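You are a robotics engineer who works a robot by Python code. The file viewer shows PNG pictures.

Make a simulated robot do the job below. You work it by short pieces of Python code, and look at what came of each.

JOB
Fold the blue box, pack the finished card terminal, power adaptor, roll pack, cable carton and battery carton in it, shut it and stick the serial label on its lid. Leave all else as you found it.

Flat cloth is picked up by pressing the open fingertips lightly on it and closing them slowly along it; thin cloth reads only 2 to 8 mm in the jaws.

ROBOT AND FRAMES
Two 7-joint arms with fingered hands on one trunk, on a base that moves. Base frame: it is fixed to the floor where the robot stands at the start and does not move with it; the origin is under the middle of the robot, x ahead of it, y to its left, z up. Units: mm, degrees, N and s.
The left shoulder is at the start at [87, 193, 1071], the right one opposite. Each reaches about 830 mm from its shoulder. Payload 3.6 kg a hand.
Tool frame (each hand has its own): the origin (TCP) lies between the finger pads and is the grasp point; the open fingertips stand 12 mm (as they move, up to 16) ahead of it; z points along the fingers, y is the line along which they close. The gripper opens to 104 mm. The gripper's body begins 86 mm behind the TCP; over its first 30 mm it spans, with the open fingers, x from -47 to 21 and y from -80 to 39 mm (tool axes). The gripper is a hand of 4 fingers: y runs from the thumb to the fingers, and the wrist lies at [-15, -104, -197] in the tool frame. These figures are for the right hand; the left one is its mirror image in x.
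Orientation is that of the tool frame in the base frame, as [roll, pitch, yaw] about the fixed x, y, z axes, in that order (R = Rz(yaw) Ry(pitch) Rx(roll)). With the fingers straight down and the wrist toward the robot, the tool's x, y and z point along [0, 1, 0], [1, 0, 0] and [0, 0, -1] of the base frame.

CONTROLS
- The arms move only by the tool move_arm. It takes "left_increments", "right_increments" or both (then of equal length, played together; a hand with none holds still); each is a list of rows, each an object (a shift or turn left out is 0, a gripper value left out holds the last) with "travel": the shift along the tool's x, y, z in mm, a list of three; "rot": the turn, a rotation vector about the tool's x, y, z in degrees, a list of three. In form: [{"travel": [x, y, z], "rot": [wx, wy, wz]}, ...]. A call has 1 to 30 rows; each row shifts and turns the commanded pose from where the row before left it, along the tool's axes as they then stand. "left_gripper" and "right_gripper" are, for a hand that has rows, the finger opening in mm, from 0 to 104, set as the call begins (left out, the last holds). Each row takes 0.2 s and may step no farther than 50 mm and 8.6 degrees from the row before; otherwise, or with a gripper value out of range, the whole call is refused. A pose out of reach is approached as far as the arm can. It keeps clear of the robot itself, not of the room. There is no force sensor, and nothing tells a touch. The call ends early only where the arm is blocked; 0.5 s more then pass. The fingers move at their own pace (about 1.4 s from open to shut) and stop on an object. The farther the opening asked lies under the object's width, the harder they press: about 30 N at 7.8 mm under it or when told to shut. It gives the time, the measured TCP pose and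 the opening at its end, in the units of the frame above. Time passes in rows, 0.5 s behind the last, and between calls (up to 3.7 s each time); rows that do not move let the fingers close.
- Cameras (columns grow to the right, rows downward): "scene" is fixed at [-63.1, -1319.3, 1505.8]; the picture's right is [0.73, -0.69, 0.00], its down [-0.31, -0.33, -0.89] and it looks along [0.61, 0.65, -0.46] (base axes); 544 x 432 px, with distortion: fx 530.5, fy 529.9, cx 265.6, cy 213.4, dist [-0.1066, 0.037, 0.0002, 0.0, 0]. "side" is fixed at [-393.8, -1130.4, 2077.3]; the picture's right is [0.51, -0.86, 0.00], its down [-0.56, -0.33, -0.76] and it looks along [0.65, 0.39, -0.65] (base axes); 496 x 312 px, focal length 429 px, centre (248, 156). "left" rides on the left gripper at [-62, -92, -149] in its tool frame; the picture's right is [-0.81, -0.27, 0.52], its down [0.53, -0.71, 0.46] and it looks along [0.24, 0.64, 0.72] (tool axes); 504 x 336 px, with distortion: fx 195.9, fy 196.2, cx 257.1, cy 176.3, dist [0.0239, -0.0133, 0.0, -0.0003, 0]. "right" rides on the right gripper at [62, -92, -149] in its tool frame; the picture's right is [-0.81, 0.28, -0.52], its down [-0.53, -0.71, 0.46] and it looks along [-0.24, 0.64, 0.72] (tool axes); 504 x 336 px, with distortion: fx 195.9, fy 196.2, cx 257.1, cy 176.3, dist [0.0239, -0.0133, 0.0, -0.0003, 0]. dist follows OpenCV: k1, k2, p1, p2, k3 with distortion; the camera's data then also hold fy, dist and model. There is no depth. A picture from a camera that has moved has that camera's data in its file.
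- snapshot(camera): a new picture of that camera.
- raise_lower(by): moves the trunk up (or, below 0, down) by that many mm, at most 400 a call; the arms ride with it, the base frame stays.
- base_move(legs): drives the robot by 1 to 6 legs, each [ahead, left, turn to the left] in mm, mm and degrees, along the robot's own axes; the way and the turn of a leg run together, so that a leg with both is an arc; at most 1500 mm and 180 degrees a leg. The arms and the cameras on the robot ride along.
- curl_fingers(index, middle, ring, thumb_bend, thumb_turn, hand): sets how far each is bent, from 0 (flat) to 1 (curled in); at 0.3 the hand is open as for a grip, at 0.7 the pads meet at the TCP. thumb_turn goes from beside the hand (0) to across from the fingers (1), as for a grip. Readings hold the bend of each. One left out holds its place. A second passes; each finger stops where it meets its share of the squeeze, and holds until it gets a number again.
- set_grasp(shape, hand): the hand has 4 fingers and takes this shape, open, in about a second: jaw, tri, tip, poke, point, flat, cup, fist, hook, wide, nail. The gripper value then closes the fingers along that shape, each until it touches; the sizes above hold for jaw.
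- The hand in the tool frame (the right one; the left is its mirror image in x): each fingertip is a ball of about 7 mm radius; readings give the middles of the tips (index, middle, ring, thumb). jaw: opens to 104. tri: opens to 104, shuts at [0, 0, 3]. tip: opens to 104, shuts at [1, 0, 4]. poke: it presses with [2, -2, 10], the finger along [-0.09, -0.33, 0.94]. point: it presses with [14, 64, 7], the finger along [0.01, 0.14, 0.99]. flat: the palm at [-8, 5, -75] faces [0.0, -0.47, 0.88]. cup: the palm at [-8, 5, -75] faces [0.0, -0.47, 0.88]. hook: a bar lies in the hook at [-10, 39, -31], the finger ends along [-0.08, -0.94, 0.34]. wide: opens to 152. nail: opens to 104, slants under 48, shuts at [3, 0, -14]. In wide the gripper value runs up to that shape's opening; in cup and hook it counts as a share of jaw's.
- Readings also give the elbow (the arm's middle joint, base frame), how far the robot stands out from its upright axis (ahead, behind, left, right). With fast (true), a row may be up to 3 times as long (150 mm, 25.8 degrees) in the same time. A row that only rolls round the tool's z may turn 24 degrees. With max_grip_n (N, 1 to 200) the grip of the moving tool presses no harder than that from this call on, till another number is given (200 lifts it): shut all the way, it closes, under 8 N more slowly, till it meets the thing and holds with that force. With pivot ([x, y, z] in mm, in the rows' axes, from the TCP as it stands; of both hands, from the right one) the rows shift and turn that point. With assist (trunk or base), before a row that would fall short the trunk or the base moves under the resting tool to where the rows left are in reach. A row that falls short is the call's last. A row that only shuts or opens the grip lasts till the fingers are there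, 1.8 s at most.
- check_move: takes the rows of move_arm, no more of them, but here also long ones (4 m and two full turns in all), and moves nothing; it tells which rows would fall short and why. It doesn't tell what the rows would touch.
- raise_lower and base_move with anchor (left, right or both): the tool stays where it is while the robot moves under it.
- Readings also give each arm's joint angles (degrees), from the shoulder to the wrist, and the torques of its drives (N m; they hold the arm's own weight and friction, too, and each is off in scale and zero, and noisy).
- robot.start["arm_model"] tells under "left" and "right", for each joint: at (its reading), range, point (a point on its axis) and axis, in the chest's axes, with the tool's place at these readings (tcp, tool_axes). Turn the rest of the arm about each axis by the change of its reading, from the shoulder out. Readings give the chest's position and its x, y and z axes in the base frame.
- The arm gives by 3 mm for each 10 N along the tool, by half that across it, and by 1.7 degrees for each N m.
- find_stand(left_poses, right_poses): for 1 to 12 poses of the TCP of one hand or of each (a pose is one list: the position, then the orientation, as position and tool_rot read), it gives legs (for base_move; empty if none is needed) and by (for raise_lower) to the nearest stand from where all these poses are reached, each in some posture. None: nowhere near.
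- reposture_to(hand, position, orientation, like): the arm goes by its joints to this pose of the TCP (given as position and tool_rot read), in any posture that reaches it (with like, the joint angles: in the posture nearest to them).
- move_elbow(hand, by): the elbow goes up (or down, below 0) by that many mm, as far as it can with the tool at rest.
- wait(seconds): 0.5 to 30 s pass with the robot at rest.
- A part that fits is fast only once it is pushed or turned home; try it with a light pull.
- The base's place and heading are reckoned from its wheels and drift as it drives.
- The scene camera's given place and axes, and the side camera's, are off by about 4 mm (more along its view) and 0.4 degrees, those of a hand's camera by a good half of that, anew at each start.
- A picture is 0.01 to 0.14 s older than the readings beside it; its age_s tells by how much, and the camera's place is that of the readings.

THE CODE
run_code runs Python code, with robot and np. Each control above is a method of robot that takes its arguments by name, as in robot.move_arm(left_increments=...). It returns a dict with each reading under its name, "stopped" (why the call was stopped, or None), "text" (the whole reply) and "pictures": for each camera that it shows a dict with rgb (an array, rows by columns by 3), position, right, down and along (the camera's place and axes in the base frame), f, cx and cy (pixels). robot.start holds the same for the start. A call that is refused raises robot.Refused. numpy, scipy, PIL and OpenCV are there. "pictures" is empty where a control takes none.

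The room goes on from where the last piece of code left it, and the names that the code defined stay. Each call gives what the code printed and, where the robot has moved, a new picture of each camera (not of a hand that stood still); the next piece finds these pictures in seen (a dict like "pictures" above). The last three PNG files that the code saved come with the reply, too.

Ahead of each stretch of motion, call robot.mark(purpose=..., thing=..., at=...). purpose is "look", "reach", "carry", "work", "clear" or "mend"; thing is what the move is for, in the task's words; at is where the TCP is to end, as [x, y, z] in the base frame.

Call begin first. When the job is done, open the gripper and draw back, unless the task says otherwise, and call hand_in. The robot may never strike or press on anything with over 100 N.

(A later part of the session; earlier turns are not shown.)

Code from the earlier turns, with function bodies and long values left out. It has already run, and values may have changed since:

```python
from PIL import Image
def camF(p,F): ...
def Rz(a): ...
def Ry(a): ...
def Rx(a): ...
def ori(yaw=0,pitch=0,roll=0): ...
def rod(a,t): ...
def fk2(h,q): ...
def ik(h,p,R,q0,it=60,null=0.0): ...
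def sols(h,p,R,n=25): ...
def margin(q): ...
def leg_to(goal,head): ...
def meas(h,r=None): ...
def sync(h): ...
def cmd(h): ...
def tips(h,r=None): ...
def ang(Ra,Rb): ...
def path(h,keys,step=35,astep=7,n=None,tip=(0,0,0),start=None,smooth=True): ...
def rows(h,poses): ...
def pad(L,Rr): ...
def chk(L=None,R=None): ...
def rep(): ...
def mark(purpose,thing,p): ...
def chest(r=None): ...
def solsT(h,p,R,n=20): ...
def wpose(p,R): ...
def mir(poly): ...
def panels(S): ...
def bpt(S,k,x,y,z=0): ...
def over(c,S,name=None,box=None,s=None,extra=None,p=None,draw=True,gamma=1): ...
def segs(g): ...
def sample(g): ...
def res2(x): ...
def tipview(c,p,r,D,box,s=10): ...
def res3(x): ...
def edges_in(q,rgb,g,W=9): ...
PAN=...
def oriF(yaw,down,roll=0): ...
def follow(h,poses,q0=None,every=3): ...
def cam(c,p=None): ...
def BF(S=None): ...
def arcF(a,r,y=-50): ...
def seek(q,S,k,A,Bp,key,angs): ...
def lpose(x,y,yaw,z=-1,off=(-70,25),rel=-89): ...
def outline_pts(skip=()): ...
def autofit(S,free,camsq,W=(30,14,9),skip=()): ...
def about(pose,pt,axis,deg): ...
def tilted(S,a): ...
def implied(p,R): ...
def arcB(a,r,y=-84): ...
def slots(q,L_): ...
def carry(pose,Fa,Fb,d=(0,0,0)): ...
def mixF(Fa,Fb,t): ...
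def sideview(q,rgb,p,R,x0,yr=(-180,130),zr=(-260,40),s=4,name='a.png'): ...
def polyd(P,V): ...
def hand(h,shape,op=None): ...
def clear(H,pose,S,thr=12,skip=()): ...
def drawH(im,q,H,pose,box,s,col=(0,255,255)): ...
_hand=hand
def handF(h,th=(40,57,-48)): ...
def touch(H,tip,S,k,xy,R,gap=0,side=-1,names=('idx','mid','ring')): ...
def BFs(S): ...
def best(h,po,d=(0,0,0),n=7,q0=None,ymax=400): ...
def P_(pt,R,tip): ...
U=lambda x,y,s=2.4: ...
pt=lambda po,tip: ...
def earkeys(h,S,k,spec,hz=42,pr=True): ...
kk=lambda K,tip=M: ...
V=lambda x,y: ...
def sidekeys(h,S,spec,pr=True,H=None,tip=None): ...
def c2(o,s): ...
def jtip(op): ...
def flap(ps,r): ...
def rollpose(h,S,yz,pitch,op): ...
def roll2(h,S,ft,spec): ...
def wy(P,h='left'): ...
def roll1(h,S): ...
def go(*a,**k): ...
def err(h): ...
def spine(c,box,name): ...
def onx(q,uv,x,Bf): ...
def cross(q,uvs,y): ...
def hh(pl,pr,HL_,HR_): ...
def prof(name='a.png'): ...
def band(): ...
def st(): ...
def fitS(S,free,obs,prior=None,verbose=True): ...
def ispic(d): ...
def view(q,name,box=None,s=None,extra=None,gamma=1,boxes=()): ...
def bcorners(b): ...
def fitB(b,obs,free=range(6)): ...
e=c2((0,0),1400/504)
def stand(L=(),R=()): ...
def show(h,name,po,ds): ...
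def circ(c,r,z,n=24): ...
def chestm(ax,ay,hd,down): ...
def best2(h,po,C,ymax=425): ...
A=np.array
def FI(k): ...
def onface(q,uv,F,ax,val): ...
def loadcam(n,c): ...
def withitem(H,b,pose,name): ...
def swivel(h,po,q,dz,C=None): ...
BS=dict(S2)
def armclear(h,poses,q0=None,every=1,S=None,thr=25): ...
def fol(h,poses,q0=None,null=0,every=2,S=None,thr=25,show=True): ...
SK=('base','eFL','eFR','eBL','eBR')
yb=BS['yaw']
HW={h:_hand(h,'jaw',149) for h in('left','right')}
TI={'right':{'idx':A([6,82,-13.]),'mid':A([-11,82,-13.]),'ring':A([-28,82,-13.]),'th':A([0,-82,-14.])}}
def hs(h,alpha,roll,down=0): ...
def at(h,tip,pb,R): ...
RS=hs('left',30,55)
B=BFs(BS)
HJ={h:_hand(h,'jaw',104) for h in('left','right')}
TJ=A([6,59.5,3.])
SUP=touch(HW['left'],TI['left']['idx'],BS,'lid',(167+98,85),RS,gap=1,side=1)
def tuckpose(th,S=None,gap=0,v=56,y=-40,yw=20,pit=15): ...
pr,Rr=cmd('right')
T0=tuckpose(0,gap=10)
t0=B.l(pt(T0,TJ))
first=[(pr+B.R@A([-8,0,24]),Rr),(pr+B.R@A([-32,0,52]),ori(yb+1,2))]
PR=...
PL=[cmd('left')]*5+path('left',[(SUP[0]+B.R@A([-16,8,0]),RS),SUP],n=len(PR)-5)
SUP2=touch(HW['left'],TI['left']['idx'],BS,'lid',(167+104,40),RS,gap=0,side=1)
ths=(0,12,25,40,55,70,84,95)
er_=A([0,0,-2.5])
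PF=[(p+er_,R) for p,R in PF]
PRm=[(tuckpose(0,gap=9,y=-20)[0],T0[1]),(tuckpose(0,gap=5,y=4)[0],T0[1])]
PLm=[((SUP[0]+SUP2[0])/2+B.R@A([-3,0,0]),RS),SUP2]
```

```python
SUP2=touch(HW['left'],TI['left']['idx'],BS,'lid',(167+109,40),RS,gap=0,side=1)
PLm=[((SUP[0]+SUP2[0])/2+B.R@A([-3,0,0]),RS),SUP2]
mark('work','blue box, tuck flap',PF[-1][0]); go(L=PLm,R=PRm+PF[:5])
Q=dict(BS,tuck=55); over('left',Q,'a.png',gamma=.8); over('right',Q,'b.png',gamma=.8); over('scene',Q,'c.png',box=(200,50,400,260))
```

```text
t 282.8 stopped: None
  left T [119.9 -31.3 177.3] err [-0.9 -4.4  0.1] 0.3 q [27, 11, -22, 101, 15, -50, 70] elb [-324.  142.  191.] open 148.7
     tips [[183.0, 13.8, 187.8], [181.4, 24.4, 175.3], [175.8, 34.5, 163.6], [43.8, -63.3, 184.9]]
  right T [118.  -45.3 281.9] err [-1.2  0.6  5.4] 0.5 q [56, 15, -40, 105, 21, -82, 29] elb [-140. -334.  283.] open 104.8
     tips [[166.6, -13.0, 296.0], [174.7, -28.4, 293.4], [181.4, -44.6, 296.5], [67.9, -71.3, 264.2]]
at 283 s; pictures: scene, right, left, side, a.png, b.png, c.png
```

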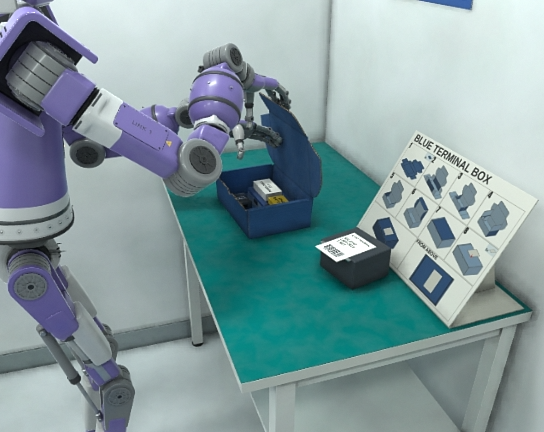

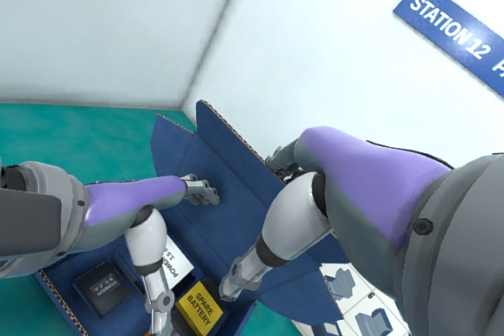

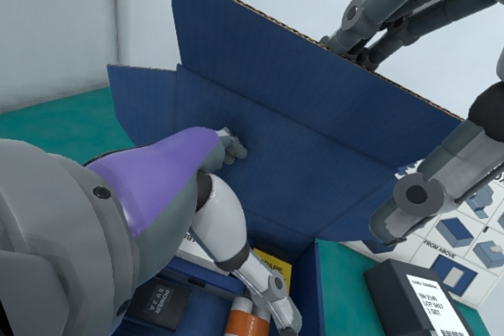

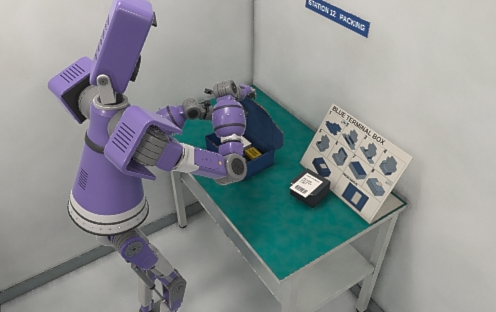

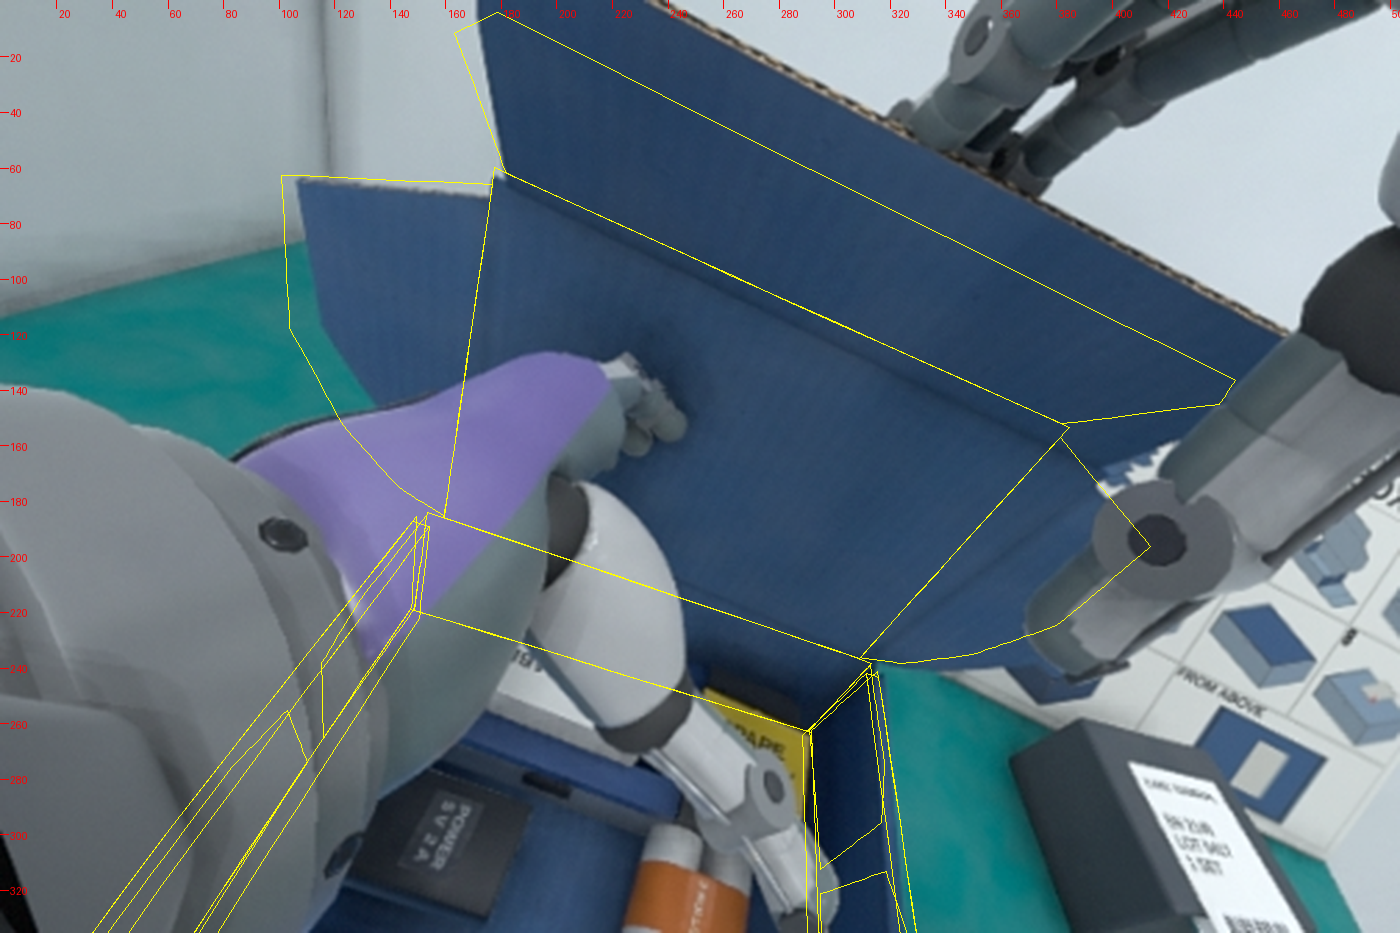

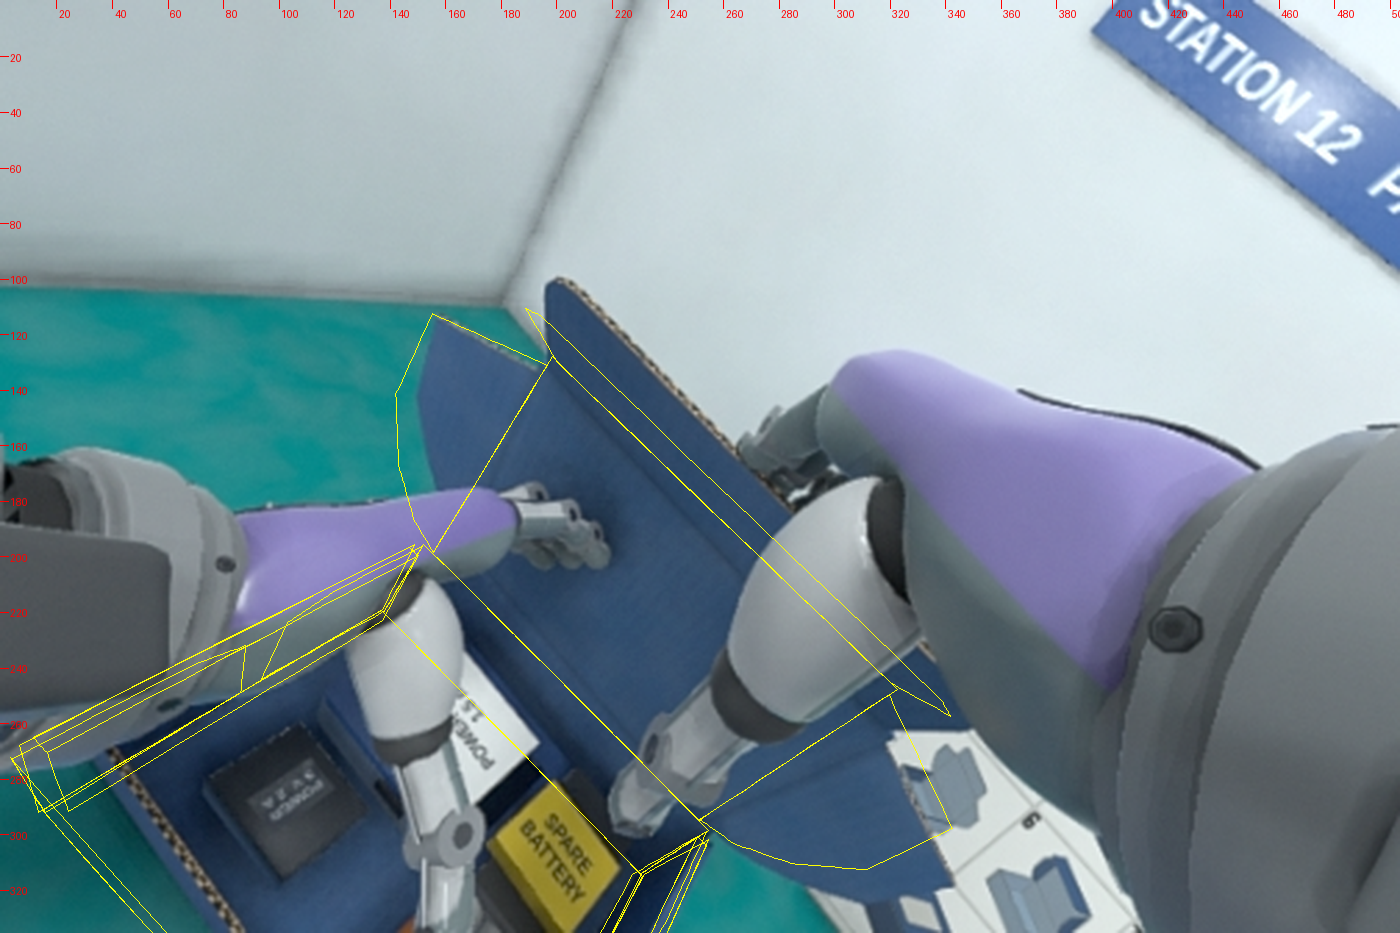

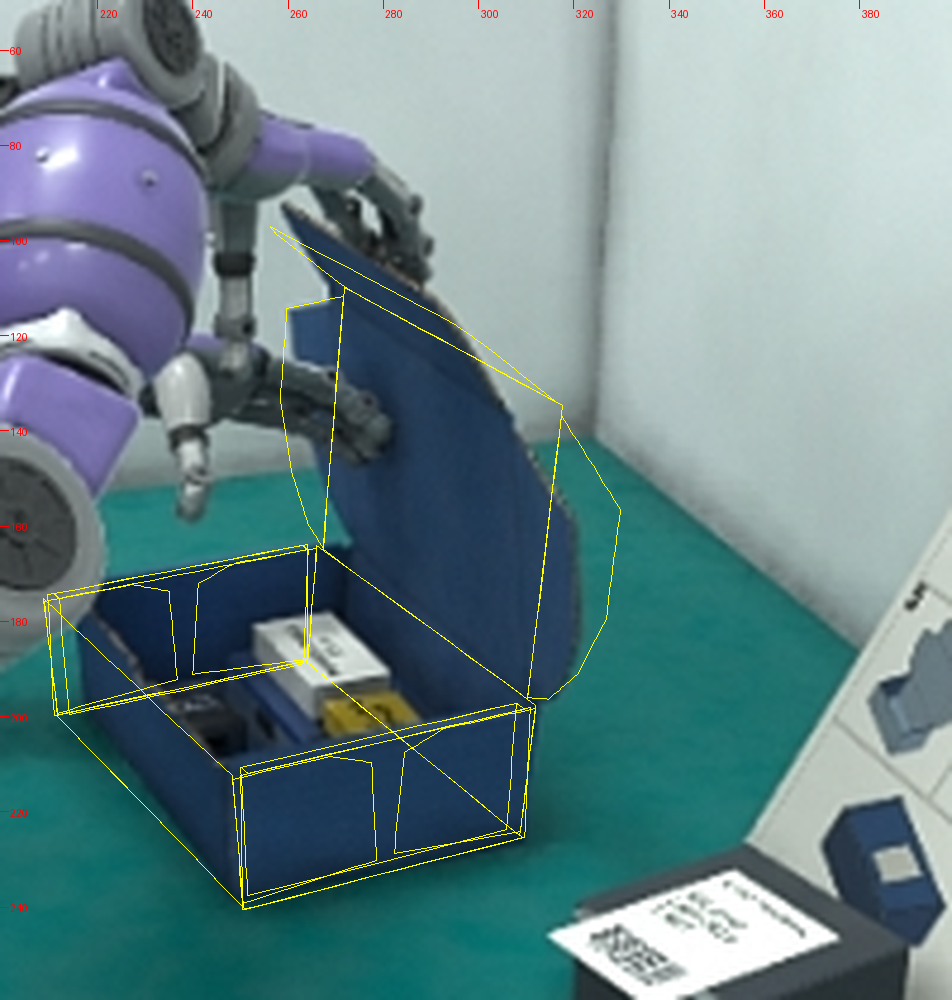

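```python
ql=cam('left'); qr=cam('right'); qs=cam('scene'); s_=c2((200,50),1000/210)
TE=((412,-100),(412,100))
obs=[(ql,'dL',(303,193.5),e(298,181)),(ql,'dL',(243,193.5),e(322,325)),(ql,'lid',(335.5,122),e(492,182)),(ql,'tuck',TE,e(660,0)),(ql,'tuck',TE,e(1040,203)),(ql,'tuck',TE,e(1290,333)),(ql,'lid',(167,-122),e(873,668)),
 (qr,'dL',(303,193.5),e(432,316)),(qr,'lid',(335.5,122),e(545,362)),(qr,'dR',(303,-193.5),e(953,888)),(qr,'tuck',TE,e(600,312)),(qr,'tuck',TE,e(760,480)),(qr,'F',((-167,-100,-1),(-167,100,-1)),e(110,765)),(qr,'F',((-167,-100,-1),(-167,100,-1)),e(240,930)),
 (qs,'base',(-88,-135,-2),s_(245,905)),(qs,'base',(88,-135,-2),s_(532,838)),(qs,'F',(-167,130.5,-1),s_(83,610)),(qs,'dL',(303,193.5),s_(288,313)),(qs,'lid',(167,122),s_(345,545))]
S3=fitS(dict(BS,tuck=30,lid=10),['x','y','yaw','B','lid','tuck','dL','dR'],obs)
over('left',S3,'a.png',gamma=.8); over('right',S3,'b.png',gamma=.8); over('scene',S3,'c.png',box=(200,50,400,260))
print(clear(HJ['right'],meas('right'),S3,10),clear(HW['left'],meas('left'),S3,10))
```

```text
{'x': 112.6, 'y': -28.0, 'yaw': 3.5, 'B': 91.1, 'lid': 2.7, 'tuck': 29.6, 'dL': -1.3, 'dR': 4.0} res [-0.5, -0.4, -1.6, -0.4, 0.9, -1.2, -0.6, -0.8, -0.2, -2.0, -0.4, 2.7, 1.1, -0.3, 1.4, 1.2, 0.2, 1.4, 0.4, -0.7, 0.2, -0.2, 0.4, 0.8, 1.3, -2.2, -4.7, 0.5, -0.6, 0.3, 0.8]
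['idx-tuck -0@385,11', 'mid-tuck 6@381,-4'] ['idx-lid -7@276,41', 'mid-lid -1@263,49', 'ring-lid 4@249,58']
at 283 s; pictures: a.png, b.png, c.png
```

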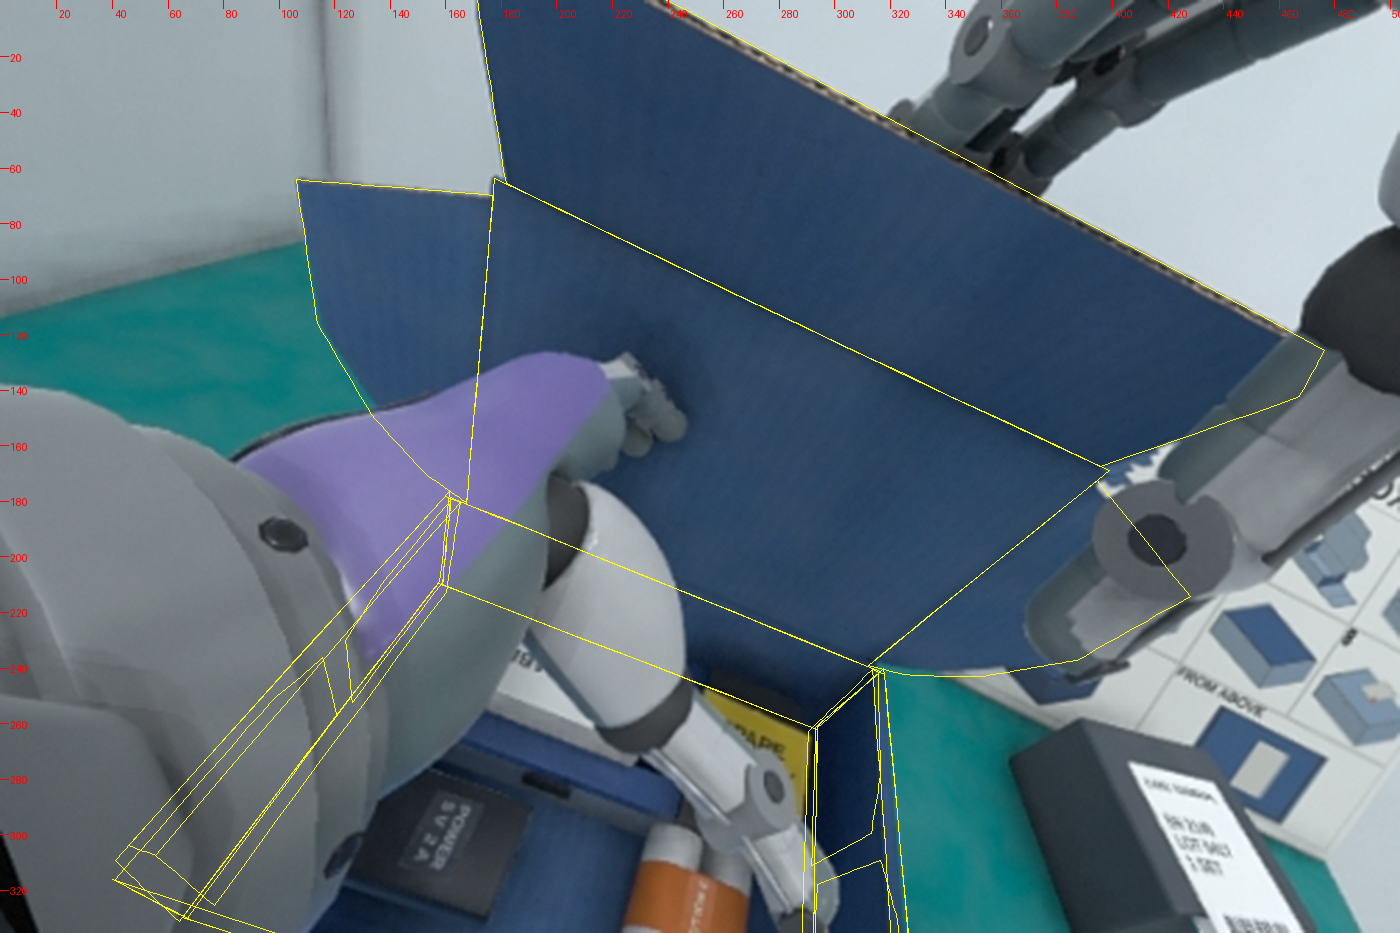

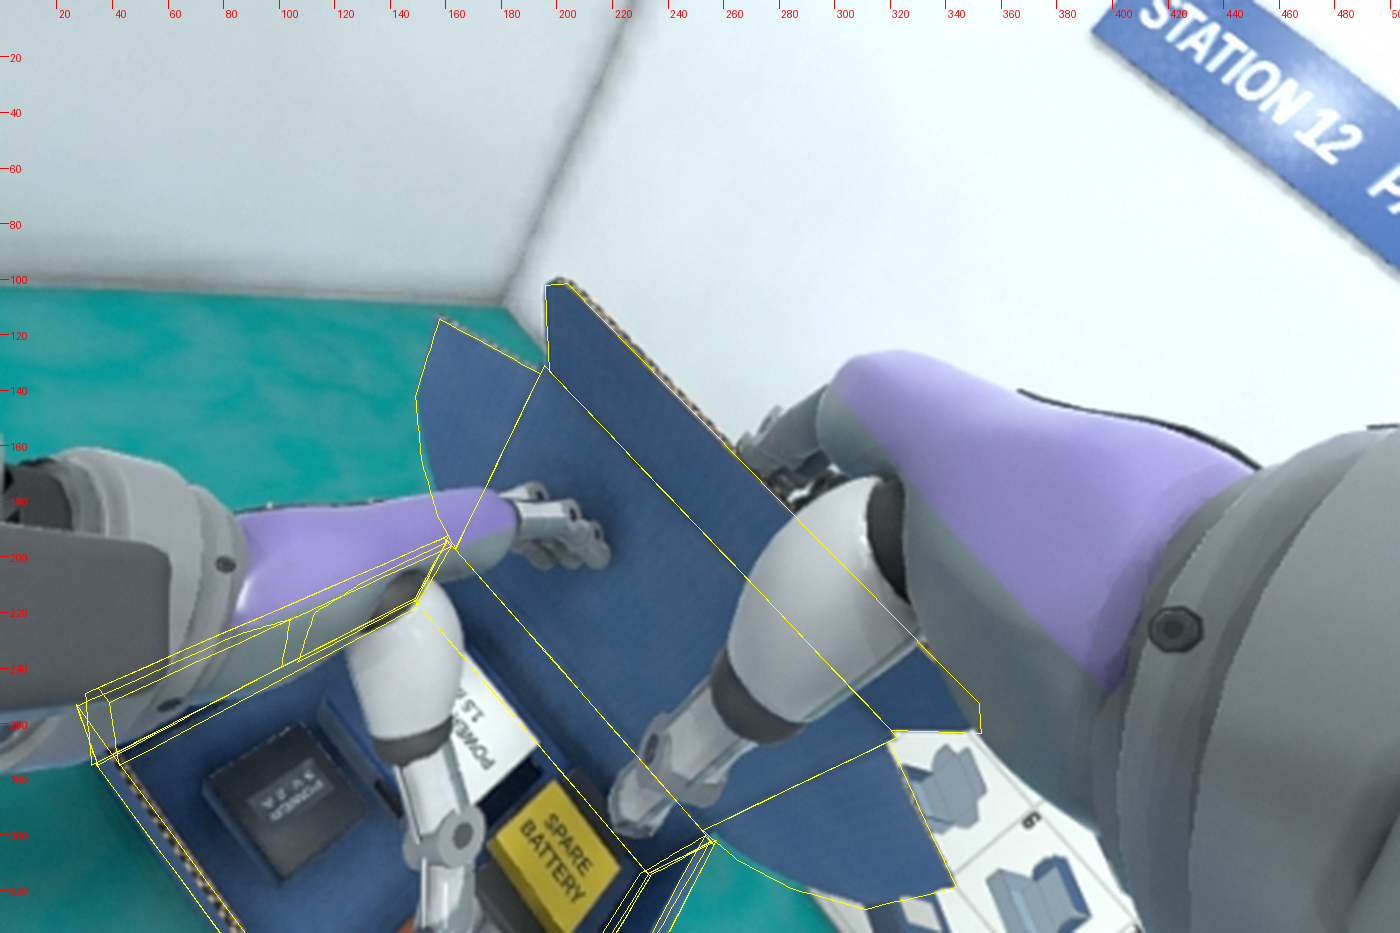

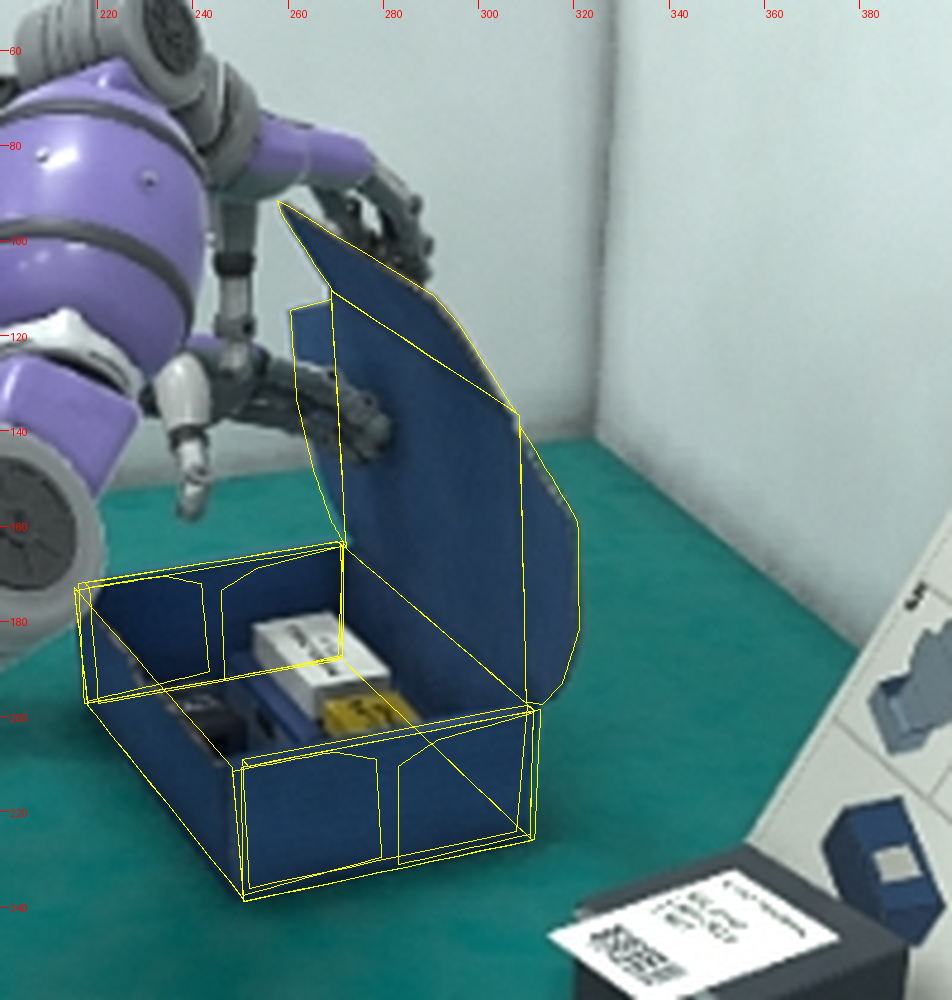

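```python
import inspect
BS=dict(S3); B=BFs(BS); yb=BS['yaw']
print(BS)
```

```text
{'yaw': 3.5, 'F': 86.2, 'x': 112.6, 'y': -28.0, 'B': 91.1, 'lid': 2.7, 'eBR': 90, 'dR': 4.0, 'eFR': 90, 'SR': 90, 'pR': 90, 'IR': 90, 'dL': -1.3, 'eBL': 90, 'eFL': 90, 'SL': 90, 'pL': 90, 'IL': 90, 'z': 0, 'roll': 0, 'tuck': 29.6}
at 283 s; pictures: none, as the robot has not moved
```

```python
over('scene',BS,'a.png',box=(180,100,420,300),draw=False)
over('side',BS,'b.png',box=(150,60,370,240),draw=False)
ims=[over('left',BS,None,s=1.9,gamma=.7),over('right',BS,None,s=1.9,gamma=.7)]
im=Image.new('RGB',(ims[0].width,ims[0].height*2)); im.paste(ims[0],(0,0)); im.paste(ims[1],(0,ims[0].height)); im.save('c.png')
for k in PAN: print(k,PAN[k][0],PAN[k][1],PAN[k][2],np.round(PAN[k][3],1).tolist())
print(meas('left')[0],meas('right')[0],err('left'),err('right'))
print(TI, TJ)
```

```text
base None None None [[-86.5, -133.0], [-86.5, 133.0], [86.5, 133.0], [86.5, -133.0]]
F base (-86.5, 0) (0, 1) [[-86.5, -130.5], [-86.5, 130.5], [-167.0, 130.5], [-167.0, -130.5]]
B base (86.5, 0) (0, -1) [[86.5, -130.5], [86.5, 130.5], [167.0, 130.5], [167.0, -130.5]]
lid B (167, 0) (0, -1) [[167.0, -122.0], [167.0, 122.0], [335.5, 122.0], [335.5, -122.0]]
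tuck lid (335.5, 0) (0, -1) [[335.5, -118.0], [335.5, 118.0], [398.0, 116.5], [412.0, 103.0], [412.0, -103.0], [398.0, -116.5]]
eFL F (0, 130.5) (1, 0) [[-89.0, 130.5], [-89.0, 212.0], [-150.0, 212.0], [-161.0, 188.0], [-165.0, 130.5]]
eBL B (0, 130.5) (1, 0) [[89.0, 130.5], [89.0, 212.0], [150.0, 212.0], [161.0, 188.0], [165.0, 130.5]]
dL lid (0, 122) (1, 0) [[168.0, 122.0], [177.0, 145.0], [203.0, 172.0], [243.0, 193.5], [303.0, 193.5], [330.0, 122.0]]
SL base (0, 133) (1, 0) [[-88, 133], [88, 133], [88, 214], [-88, 214]]
pL SL (0, 214) (1, 0) [[-84, 214], [84, 214], [84, 222], [-84, 222]]
IL pL (0, 222) (1, 0) [[-84.0, 222.0], [84.0, 222.0], [81.0, 300.4], [-81.0, 300.4]]
eFR F (0, -130.5) (-1, 0) [[-89.0, -130.5], [-89.0, -212.0], [-150.0, -212.0], [-161.0, -188.0], [-165.0, -130.5]]
eBR B (0, -130.5) (-1, 0) [[89.0, -130.5], [89.0, -212.0], [150.0, -212.0], [161.0, -188.0], [165.0, -130.5]]
dR lid (0, -122) (-1, 0) [[168.0, -122.0], [177.0, -145.0], [203.0, -172.0], [243.0, -193.5], [303.0, -193.5], [330.0, -122.0]]
SR base (0, -133) (-1, 0) [[-88, -133], [88, -133], [88, -214], [-88, -214]]
pR SR (0, -214) (-1, 0) [[-84, -214], [84, -214], [84, -222], [-84, -222]]
IR pR (0, -222) (-1, 0) [[-84.0, -222.0], [84.0, -222.0], [81.0, -300.4], [-81.0, -300.4]]
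[119.9 -31.3 177.3] [118.  -45.3 281.9] [-0.9 -4.4  0.1] [-1.2  0.6  5.4]
{'right': {'idx': array([  6.,  82., -13.]), 'mid': array([-11.,  82., -13.]), 'ring': array([-28.,  82., -13.]), 'th': array([  0., -82., -14.])}, 'left': {'idx': array([ -6.,  82., -13.]), 'mid': array([ 11.,  82., -13.]), 'ring': array([ 28.,  82., -13.]), 'th': array([ -0., -82., -14.])}} [ 6.  59.5  3. ]
at 283 s; pictures: a.png, b.png, c.png
```

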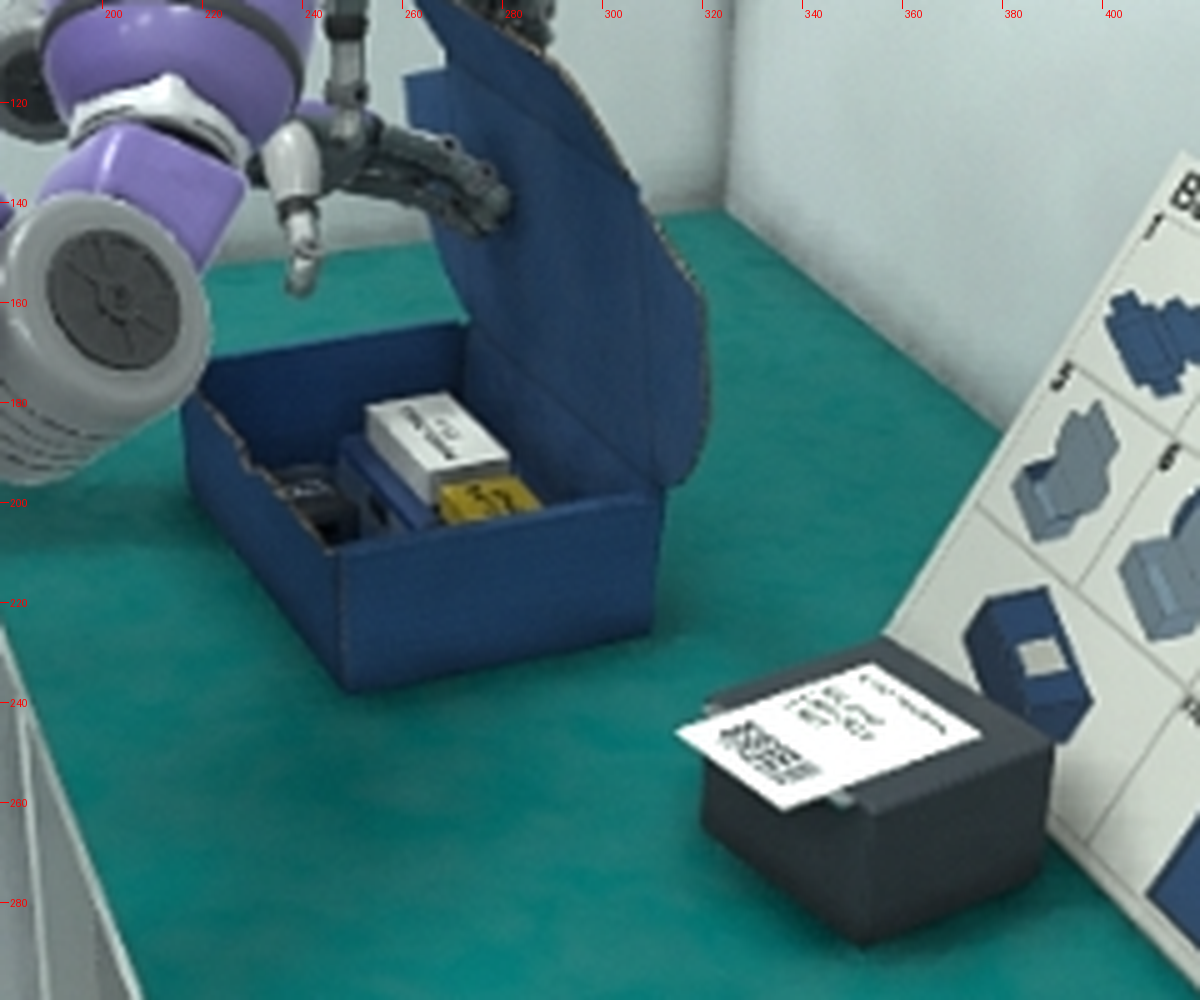

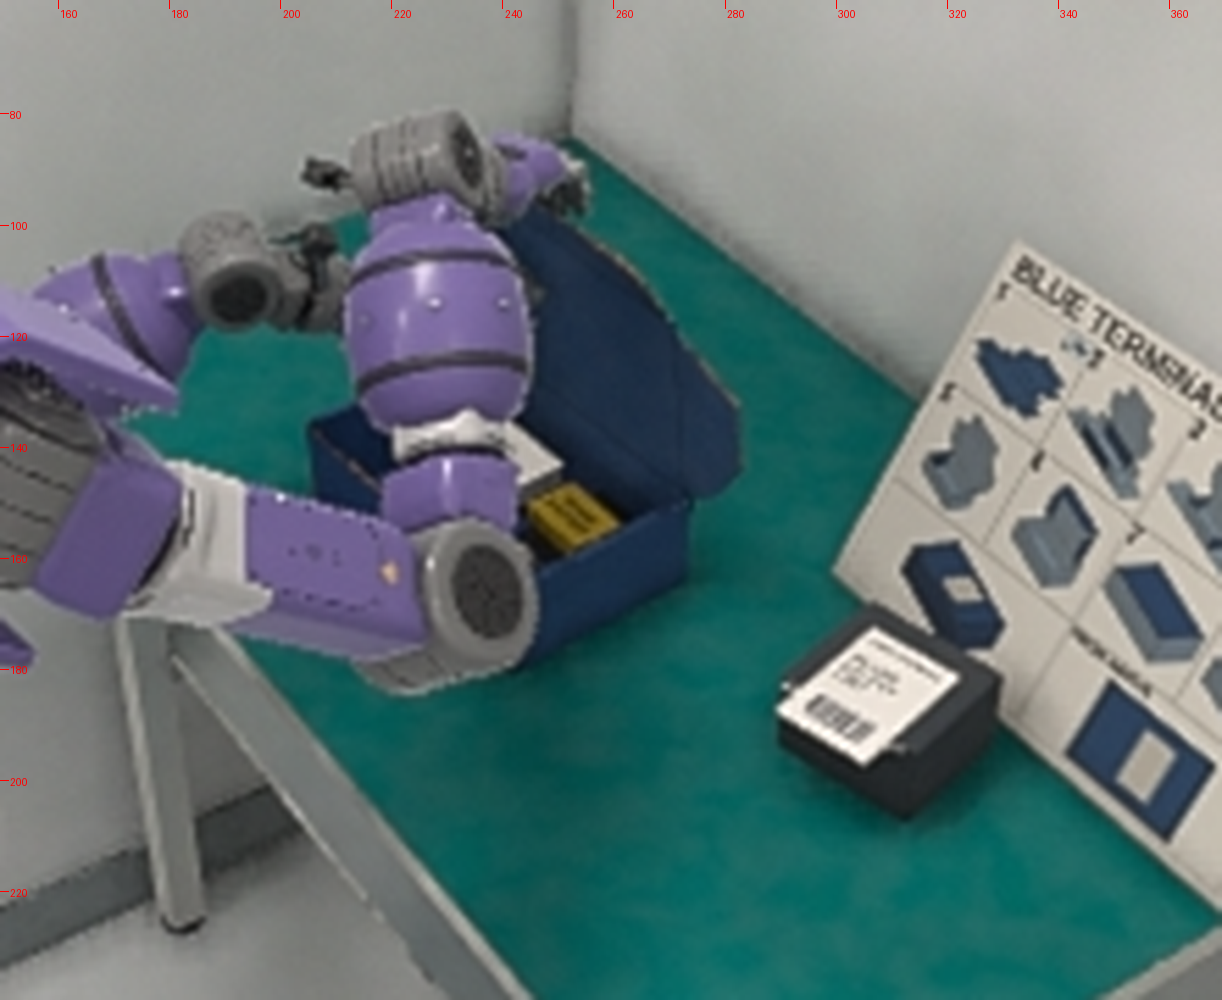

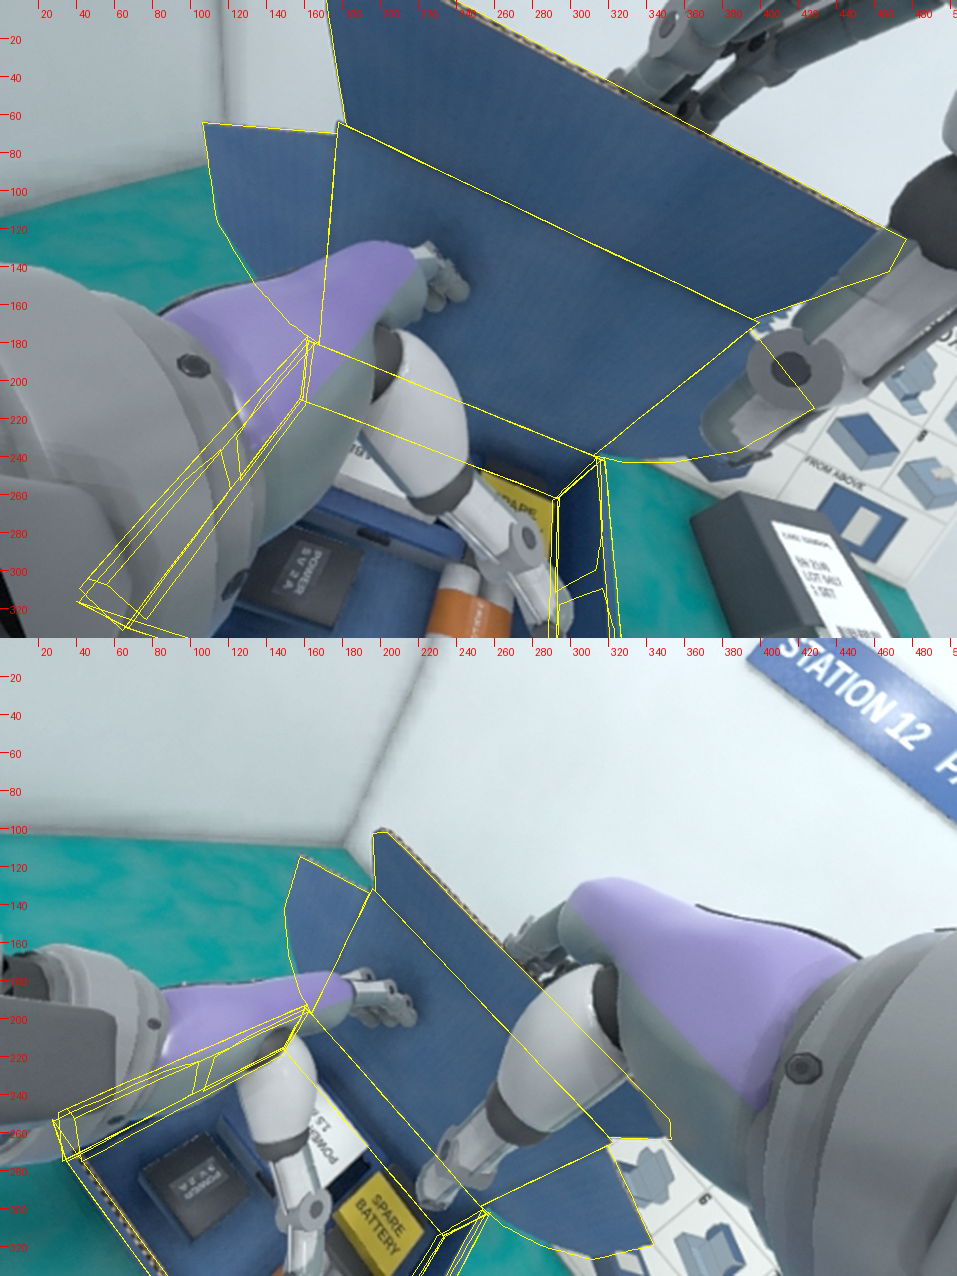

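```python
print(SK)
print('now',clear(HJ['right'],meas('right'),BS,thr=10,skip=SK),clear(HW['left'],meas('left'),BS,thr=14,skip=SK))
for th,pit in [(30,15),(45,15),(60,15),(75,15),(85,15),(95,15),(100,15)]:
    Q=dict(BS); Q['tuck']=th
    P=tuckpose(th,S=BS,v=52,y=11,yw=24,pit=pit)
    print(th,np.round(P[0]),np.round(P[0]+P[1]@TJ),clear(HJ['right'],P,Q,thr=12,skip=SK),clear(HW['left'],meas('left'),Q,thr=25,skip=SK),hh(meas('left'),P,HW['left'],HJ['right']))
PP=[tuckpose(th,S=BS,v=52,y=11,yw=24,pit=15) for th in (38,46,54,62,70,78,86,95)]
fol('right',PP,null=.005)
```

```text
('base', 'eFL', 'eFR', 'eBL', 'eBR')
now ['idx-tuck -0@385,11', 'mid-tuck 6@381,-4'] ['idx-lid -7@276,41', 'mid-lid -1@263,49', 'ring-lid 4@249,58']
30 [116. -46. 285.] [165. -14. 297.] ['idx-tuck -0@388,11', 'mid-tuck 6@384,-5', 'ring-tuck 11@380,-20'] ['idx-lid -7@276,41', 'mid-lid -1@263,49', 'ring-lid 4@249,58'] cam-cam 55
45 [104. -47. 278.] [153. -15. 290.] ['idx-tuck 0@388,11', 'mid-tuck 5@383,-5', 'ring-tuck 9@377,-20'] ['idx-lid -7@276,41', 'mid-lid -1@263,49', 'ring-lid 4@249,58'] thumb-thumb 52
60 [ 94. -47. 268.] [143. -15. 280.] ['idx-tuck 0@388,11', 'mid-tuck 3@382,-5', 'ring-tuck 6@375,-20'] ['idx-lid -7@276,41', 'mid-lid -1@263,49', 'ring-lid 4@249,58'] thumb-thumb 44
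75 [ 88. -48. 256.] [137. -16. 268.] ['idx-tuck 0@388,11', 'mid-tuck 1@381,-5', 'ring-tuck 3@374,-20'] ['idx-lid -7@276,41', 'mid-lid -1@263,49', 'ring-lid 4@249,58', 'idx-tuck 23@393,60', 'palm-tuck 23@418,64'] thumb-thumb 35
85 [ 85. -48. 247.] [134. -16. 259.] ['idx-tuck 0@388,11', 'mid-tuck 0@381,-5', 'ring-tuck 0@374,-20'] ['idx-lid -7@276,41', 'mid-lid -1@263,49', 'ring-lid 4@249,58', 'idx-tuck 13@398,60', 'palm-tuck 10@423,64'] thumb-thumb 28
95 [ 84. -48. 240.] [132. -16. 252.] ['idx-tuck 2@388,11', 'mid-tuck 1@381,-5', 'ring-tuck 0@374,-20'] ['idx-lid -7@276,41', 'mid-lid -1@263,49', 'ring-lid 4@249,58', 'idx-tuck 2@401,60', 'mid-tuck 17@406,72', 'palm-tuck -3@418,64'] thumb-thumb 23
100 [ 83. -48. 236.] [132. -16. 249.] ['idx-tuck 3@387,11', 'mid-tuck 2@381,-5', 'ring-tuck 0@374,-20'] ['idx-lid -7@276,41', 'mid-lid -1@263,49', 'ring-lid 4@249,58', 'idx-tuck -4@402,60', 'mid-tuck 11@408,72', 'ring-tuck 25@420,82', 'palm-tuck -8@419,64'] thumb-thumb 20
    0 [109. -46. 281.] [56, 16, -40, 107, 21, -83, 29] [-139. -338.  284.] [] 
    2 [ 98. -47. 272.] [54, 17, -41, 110, 20, -83, 30] [-146. -343.  277.] [] 
    4 [ 90. -48. 260.] [52, 17, -41, 111, 18, -83, 31] [-154. -347.  269.] [] 
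    6 [ 85. -48. 246.] [50, 18, -42, 112, 17, -81, 32] [-161. -351.  263.] [] 
    7 [ 84. -48. 240.] [49, 18, -43, 112, 17, -80, 32] [-164. -353.  260.] [] 
  max |elbow y| 353 end [49, 18, -43, 112, 17, -80, 32] [-164. -353.  260.]
at 283 s; pictures: none, as the robot has not moved
```

```python
e0=err('right')
keys=[]
for th in (38,46,54,62):
    p,R=tuckpose(th,S=BS,v=52,y=11,yw=24,pit=15); keys.append((p-A([0,0,5.]),R))
mark('work','blue box tuck flap',keys[-1][0])
PR=path('right',keys,step=10)
print(len(PR))
r=go(R=PR)
print(err('right'),err('left'))
Q=dict(BS); Q['tuck']=62
ims=[over('left',Q,None,s=1.9,gamma=.7),over('right',Q,None,s=1.9,gamma=.7)]
im=Image.new('RGB',(ims[0].width,ims[0].height*2)); im.paste(ims[0],(0,0)); im.paste(ims[1],(0,ims[0].height)); im.save('c.png')
over('scene',Q,'a.png',box=(180,60,400,260))
```

```text
4
t 284.1 stopped: None
  left T [119.7 -30.6 175.8] err [-1.1 -3.6 -1.4] 0.4 q [27, 11, -22, 101, 15, -50, 70] elb [-324.  142.  191.] open 148.8
     tips [[184.9, 19.3, 187.7], [181.1, 25.2, 173.5], [175.4, 35.3, 161.8], [43.7, -62.6, 183.7]]
  right T [ 94.  -44.7 267.9] err [0.7 2.7 6.6] 0.8 q [52, 17, -41, 111, 18, -83, 31] elb [-152. -345.  271.] open 105.3
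     tips [[143.8, -12.2, 282.7], [150.7, -27.8, 279.6], [157.4, -43.9, 282.7], [42.6, -70.8, 250.0]]
[0.7 2.7 6.6] [-1.1 -3.6 -1.4]
at 284 s; pictures: scene, right, side, c.png, a.png
```

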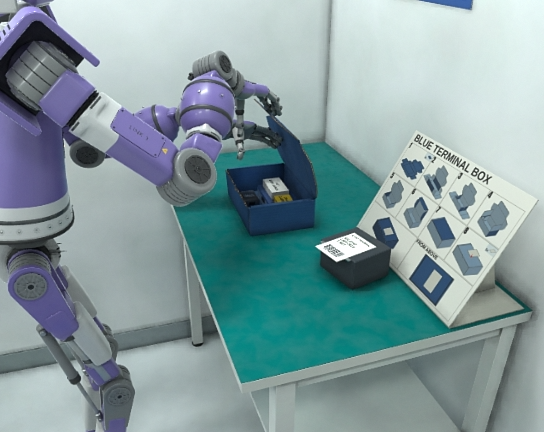

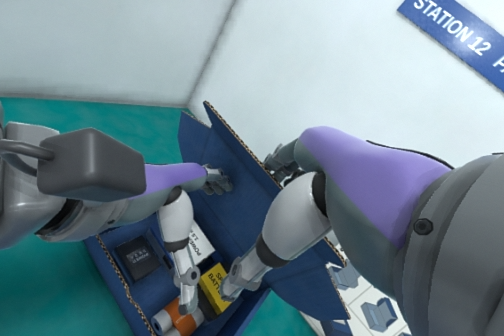

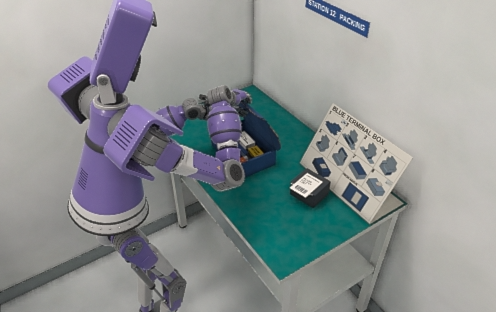

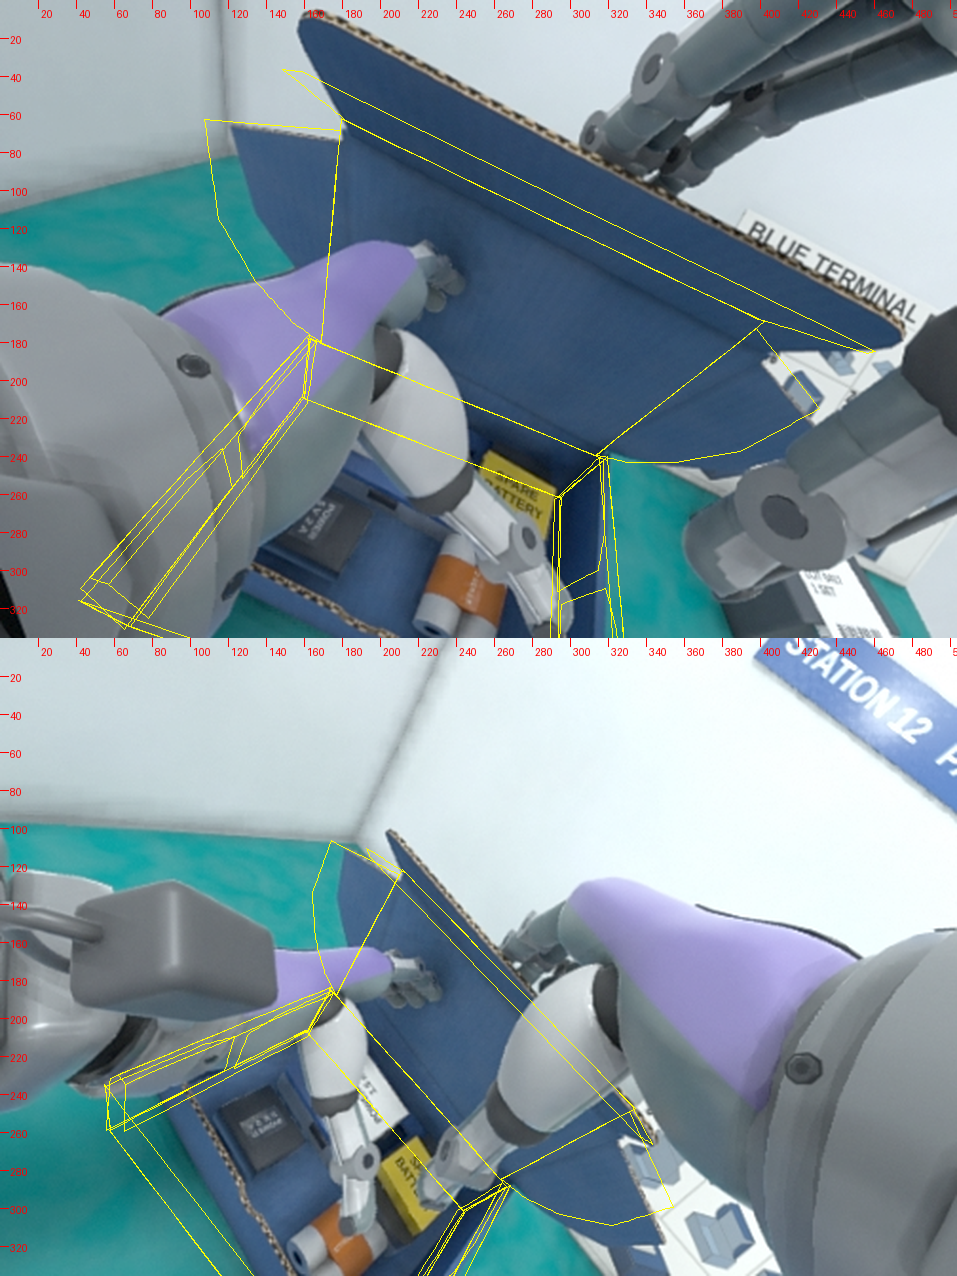

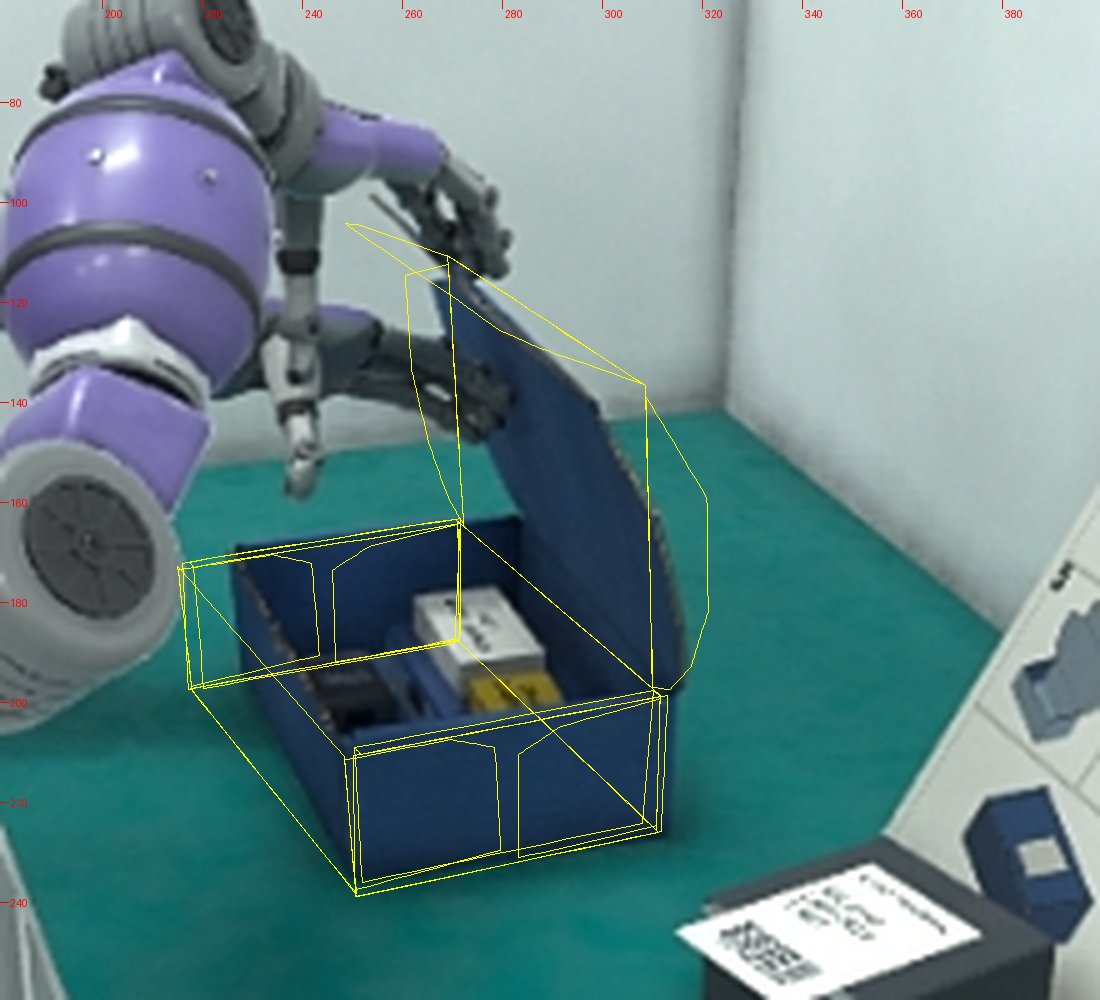

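```python
qs=cam('scene'); ql=cam('left'); qr=cam('right'); qd=cam('side')
over('scene',None,'a.png',box=(215,90,335,250),gamma=.7)
over('left',None,'b.png',gamma=.6)
over('right',None,'c.png',gamma=.6)
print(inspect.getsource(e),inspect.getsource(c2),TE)
```

```text
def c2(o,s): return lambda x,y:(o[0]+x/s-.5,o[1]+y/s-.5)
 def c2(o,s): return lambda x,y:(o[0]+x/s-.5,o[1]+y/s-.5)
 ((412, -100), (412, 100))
at 284 s; pictures: a.png, b.png, c.png
```

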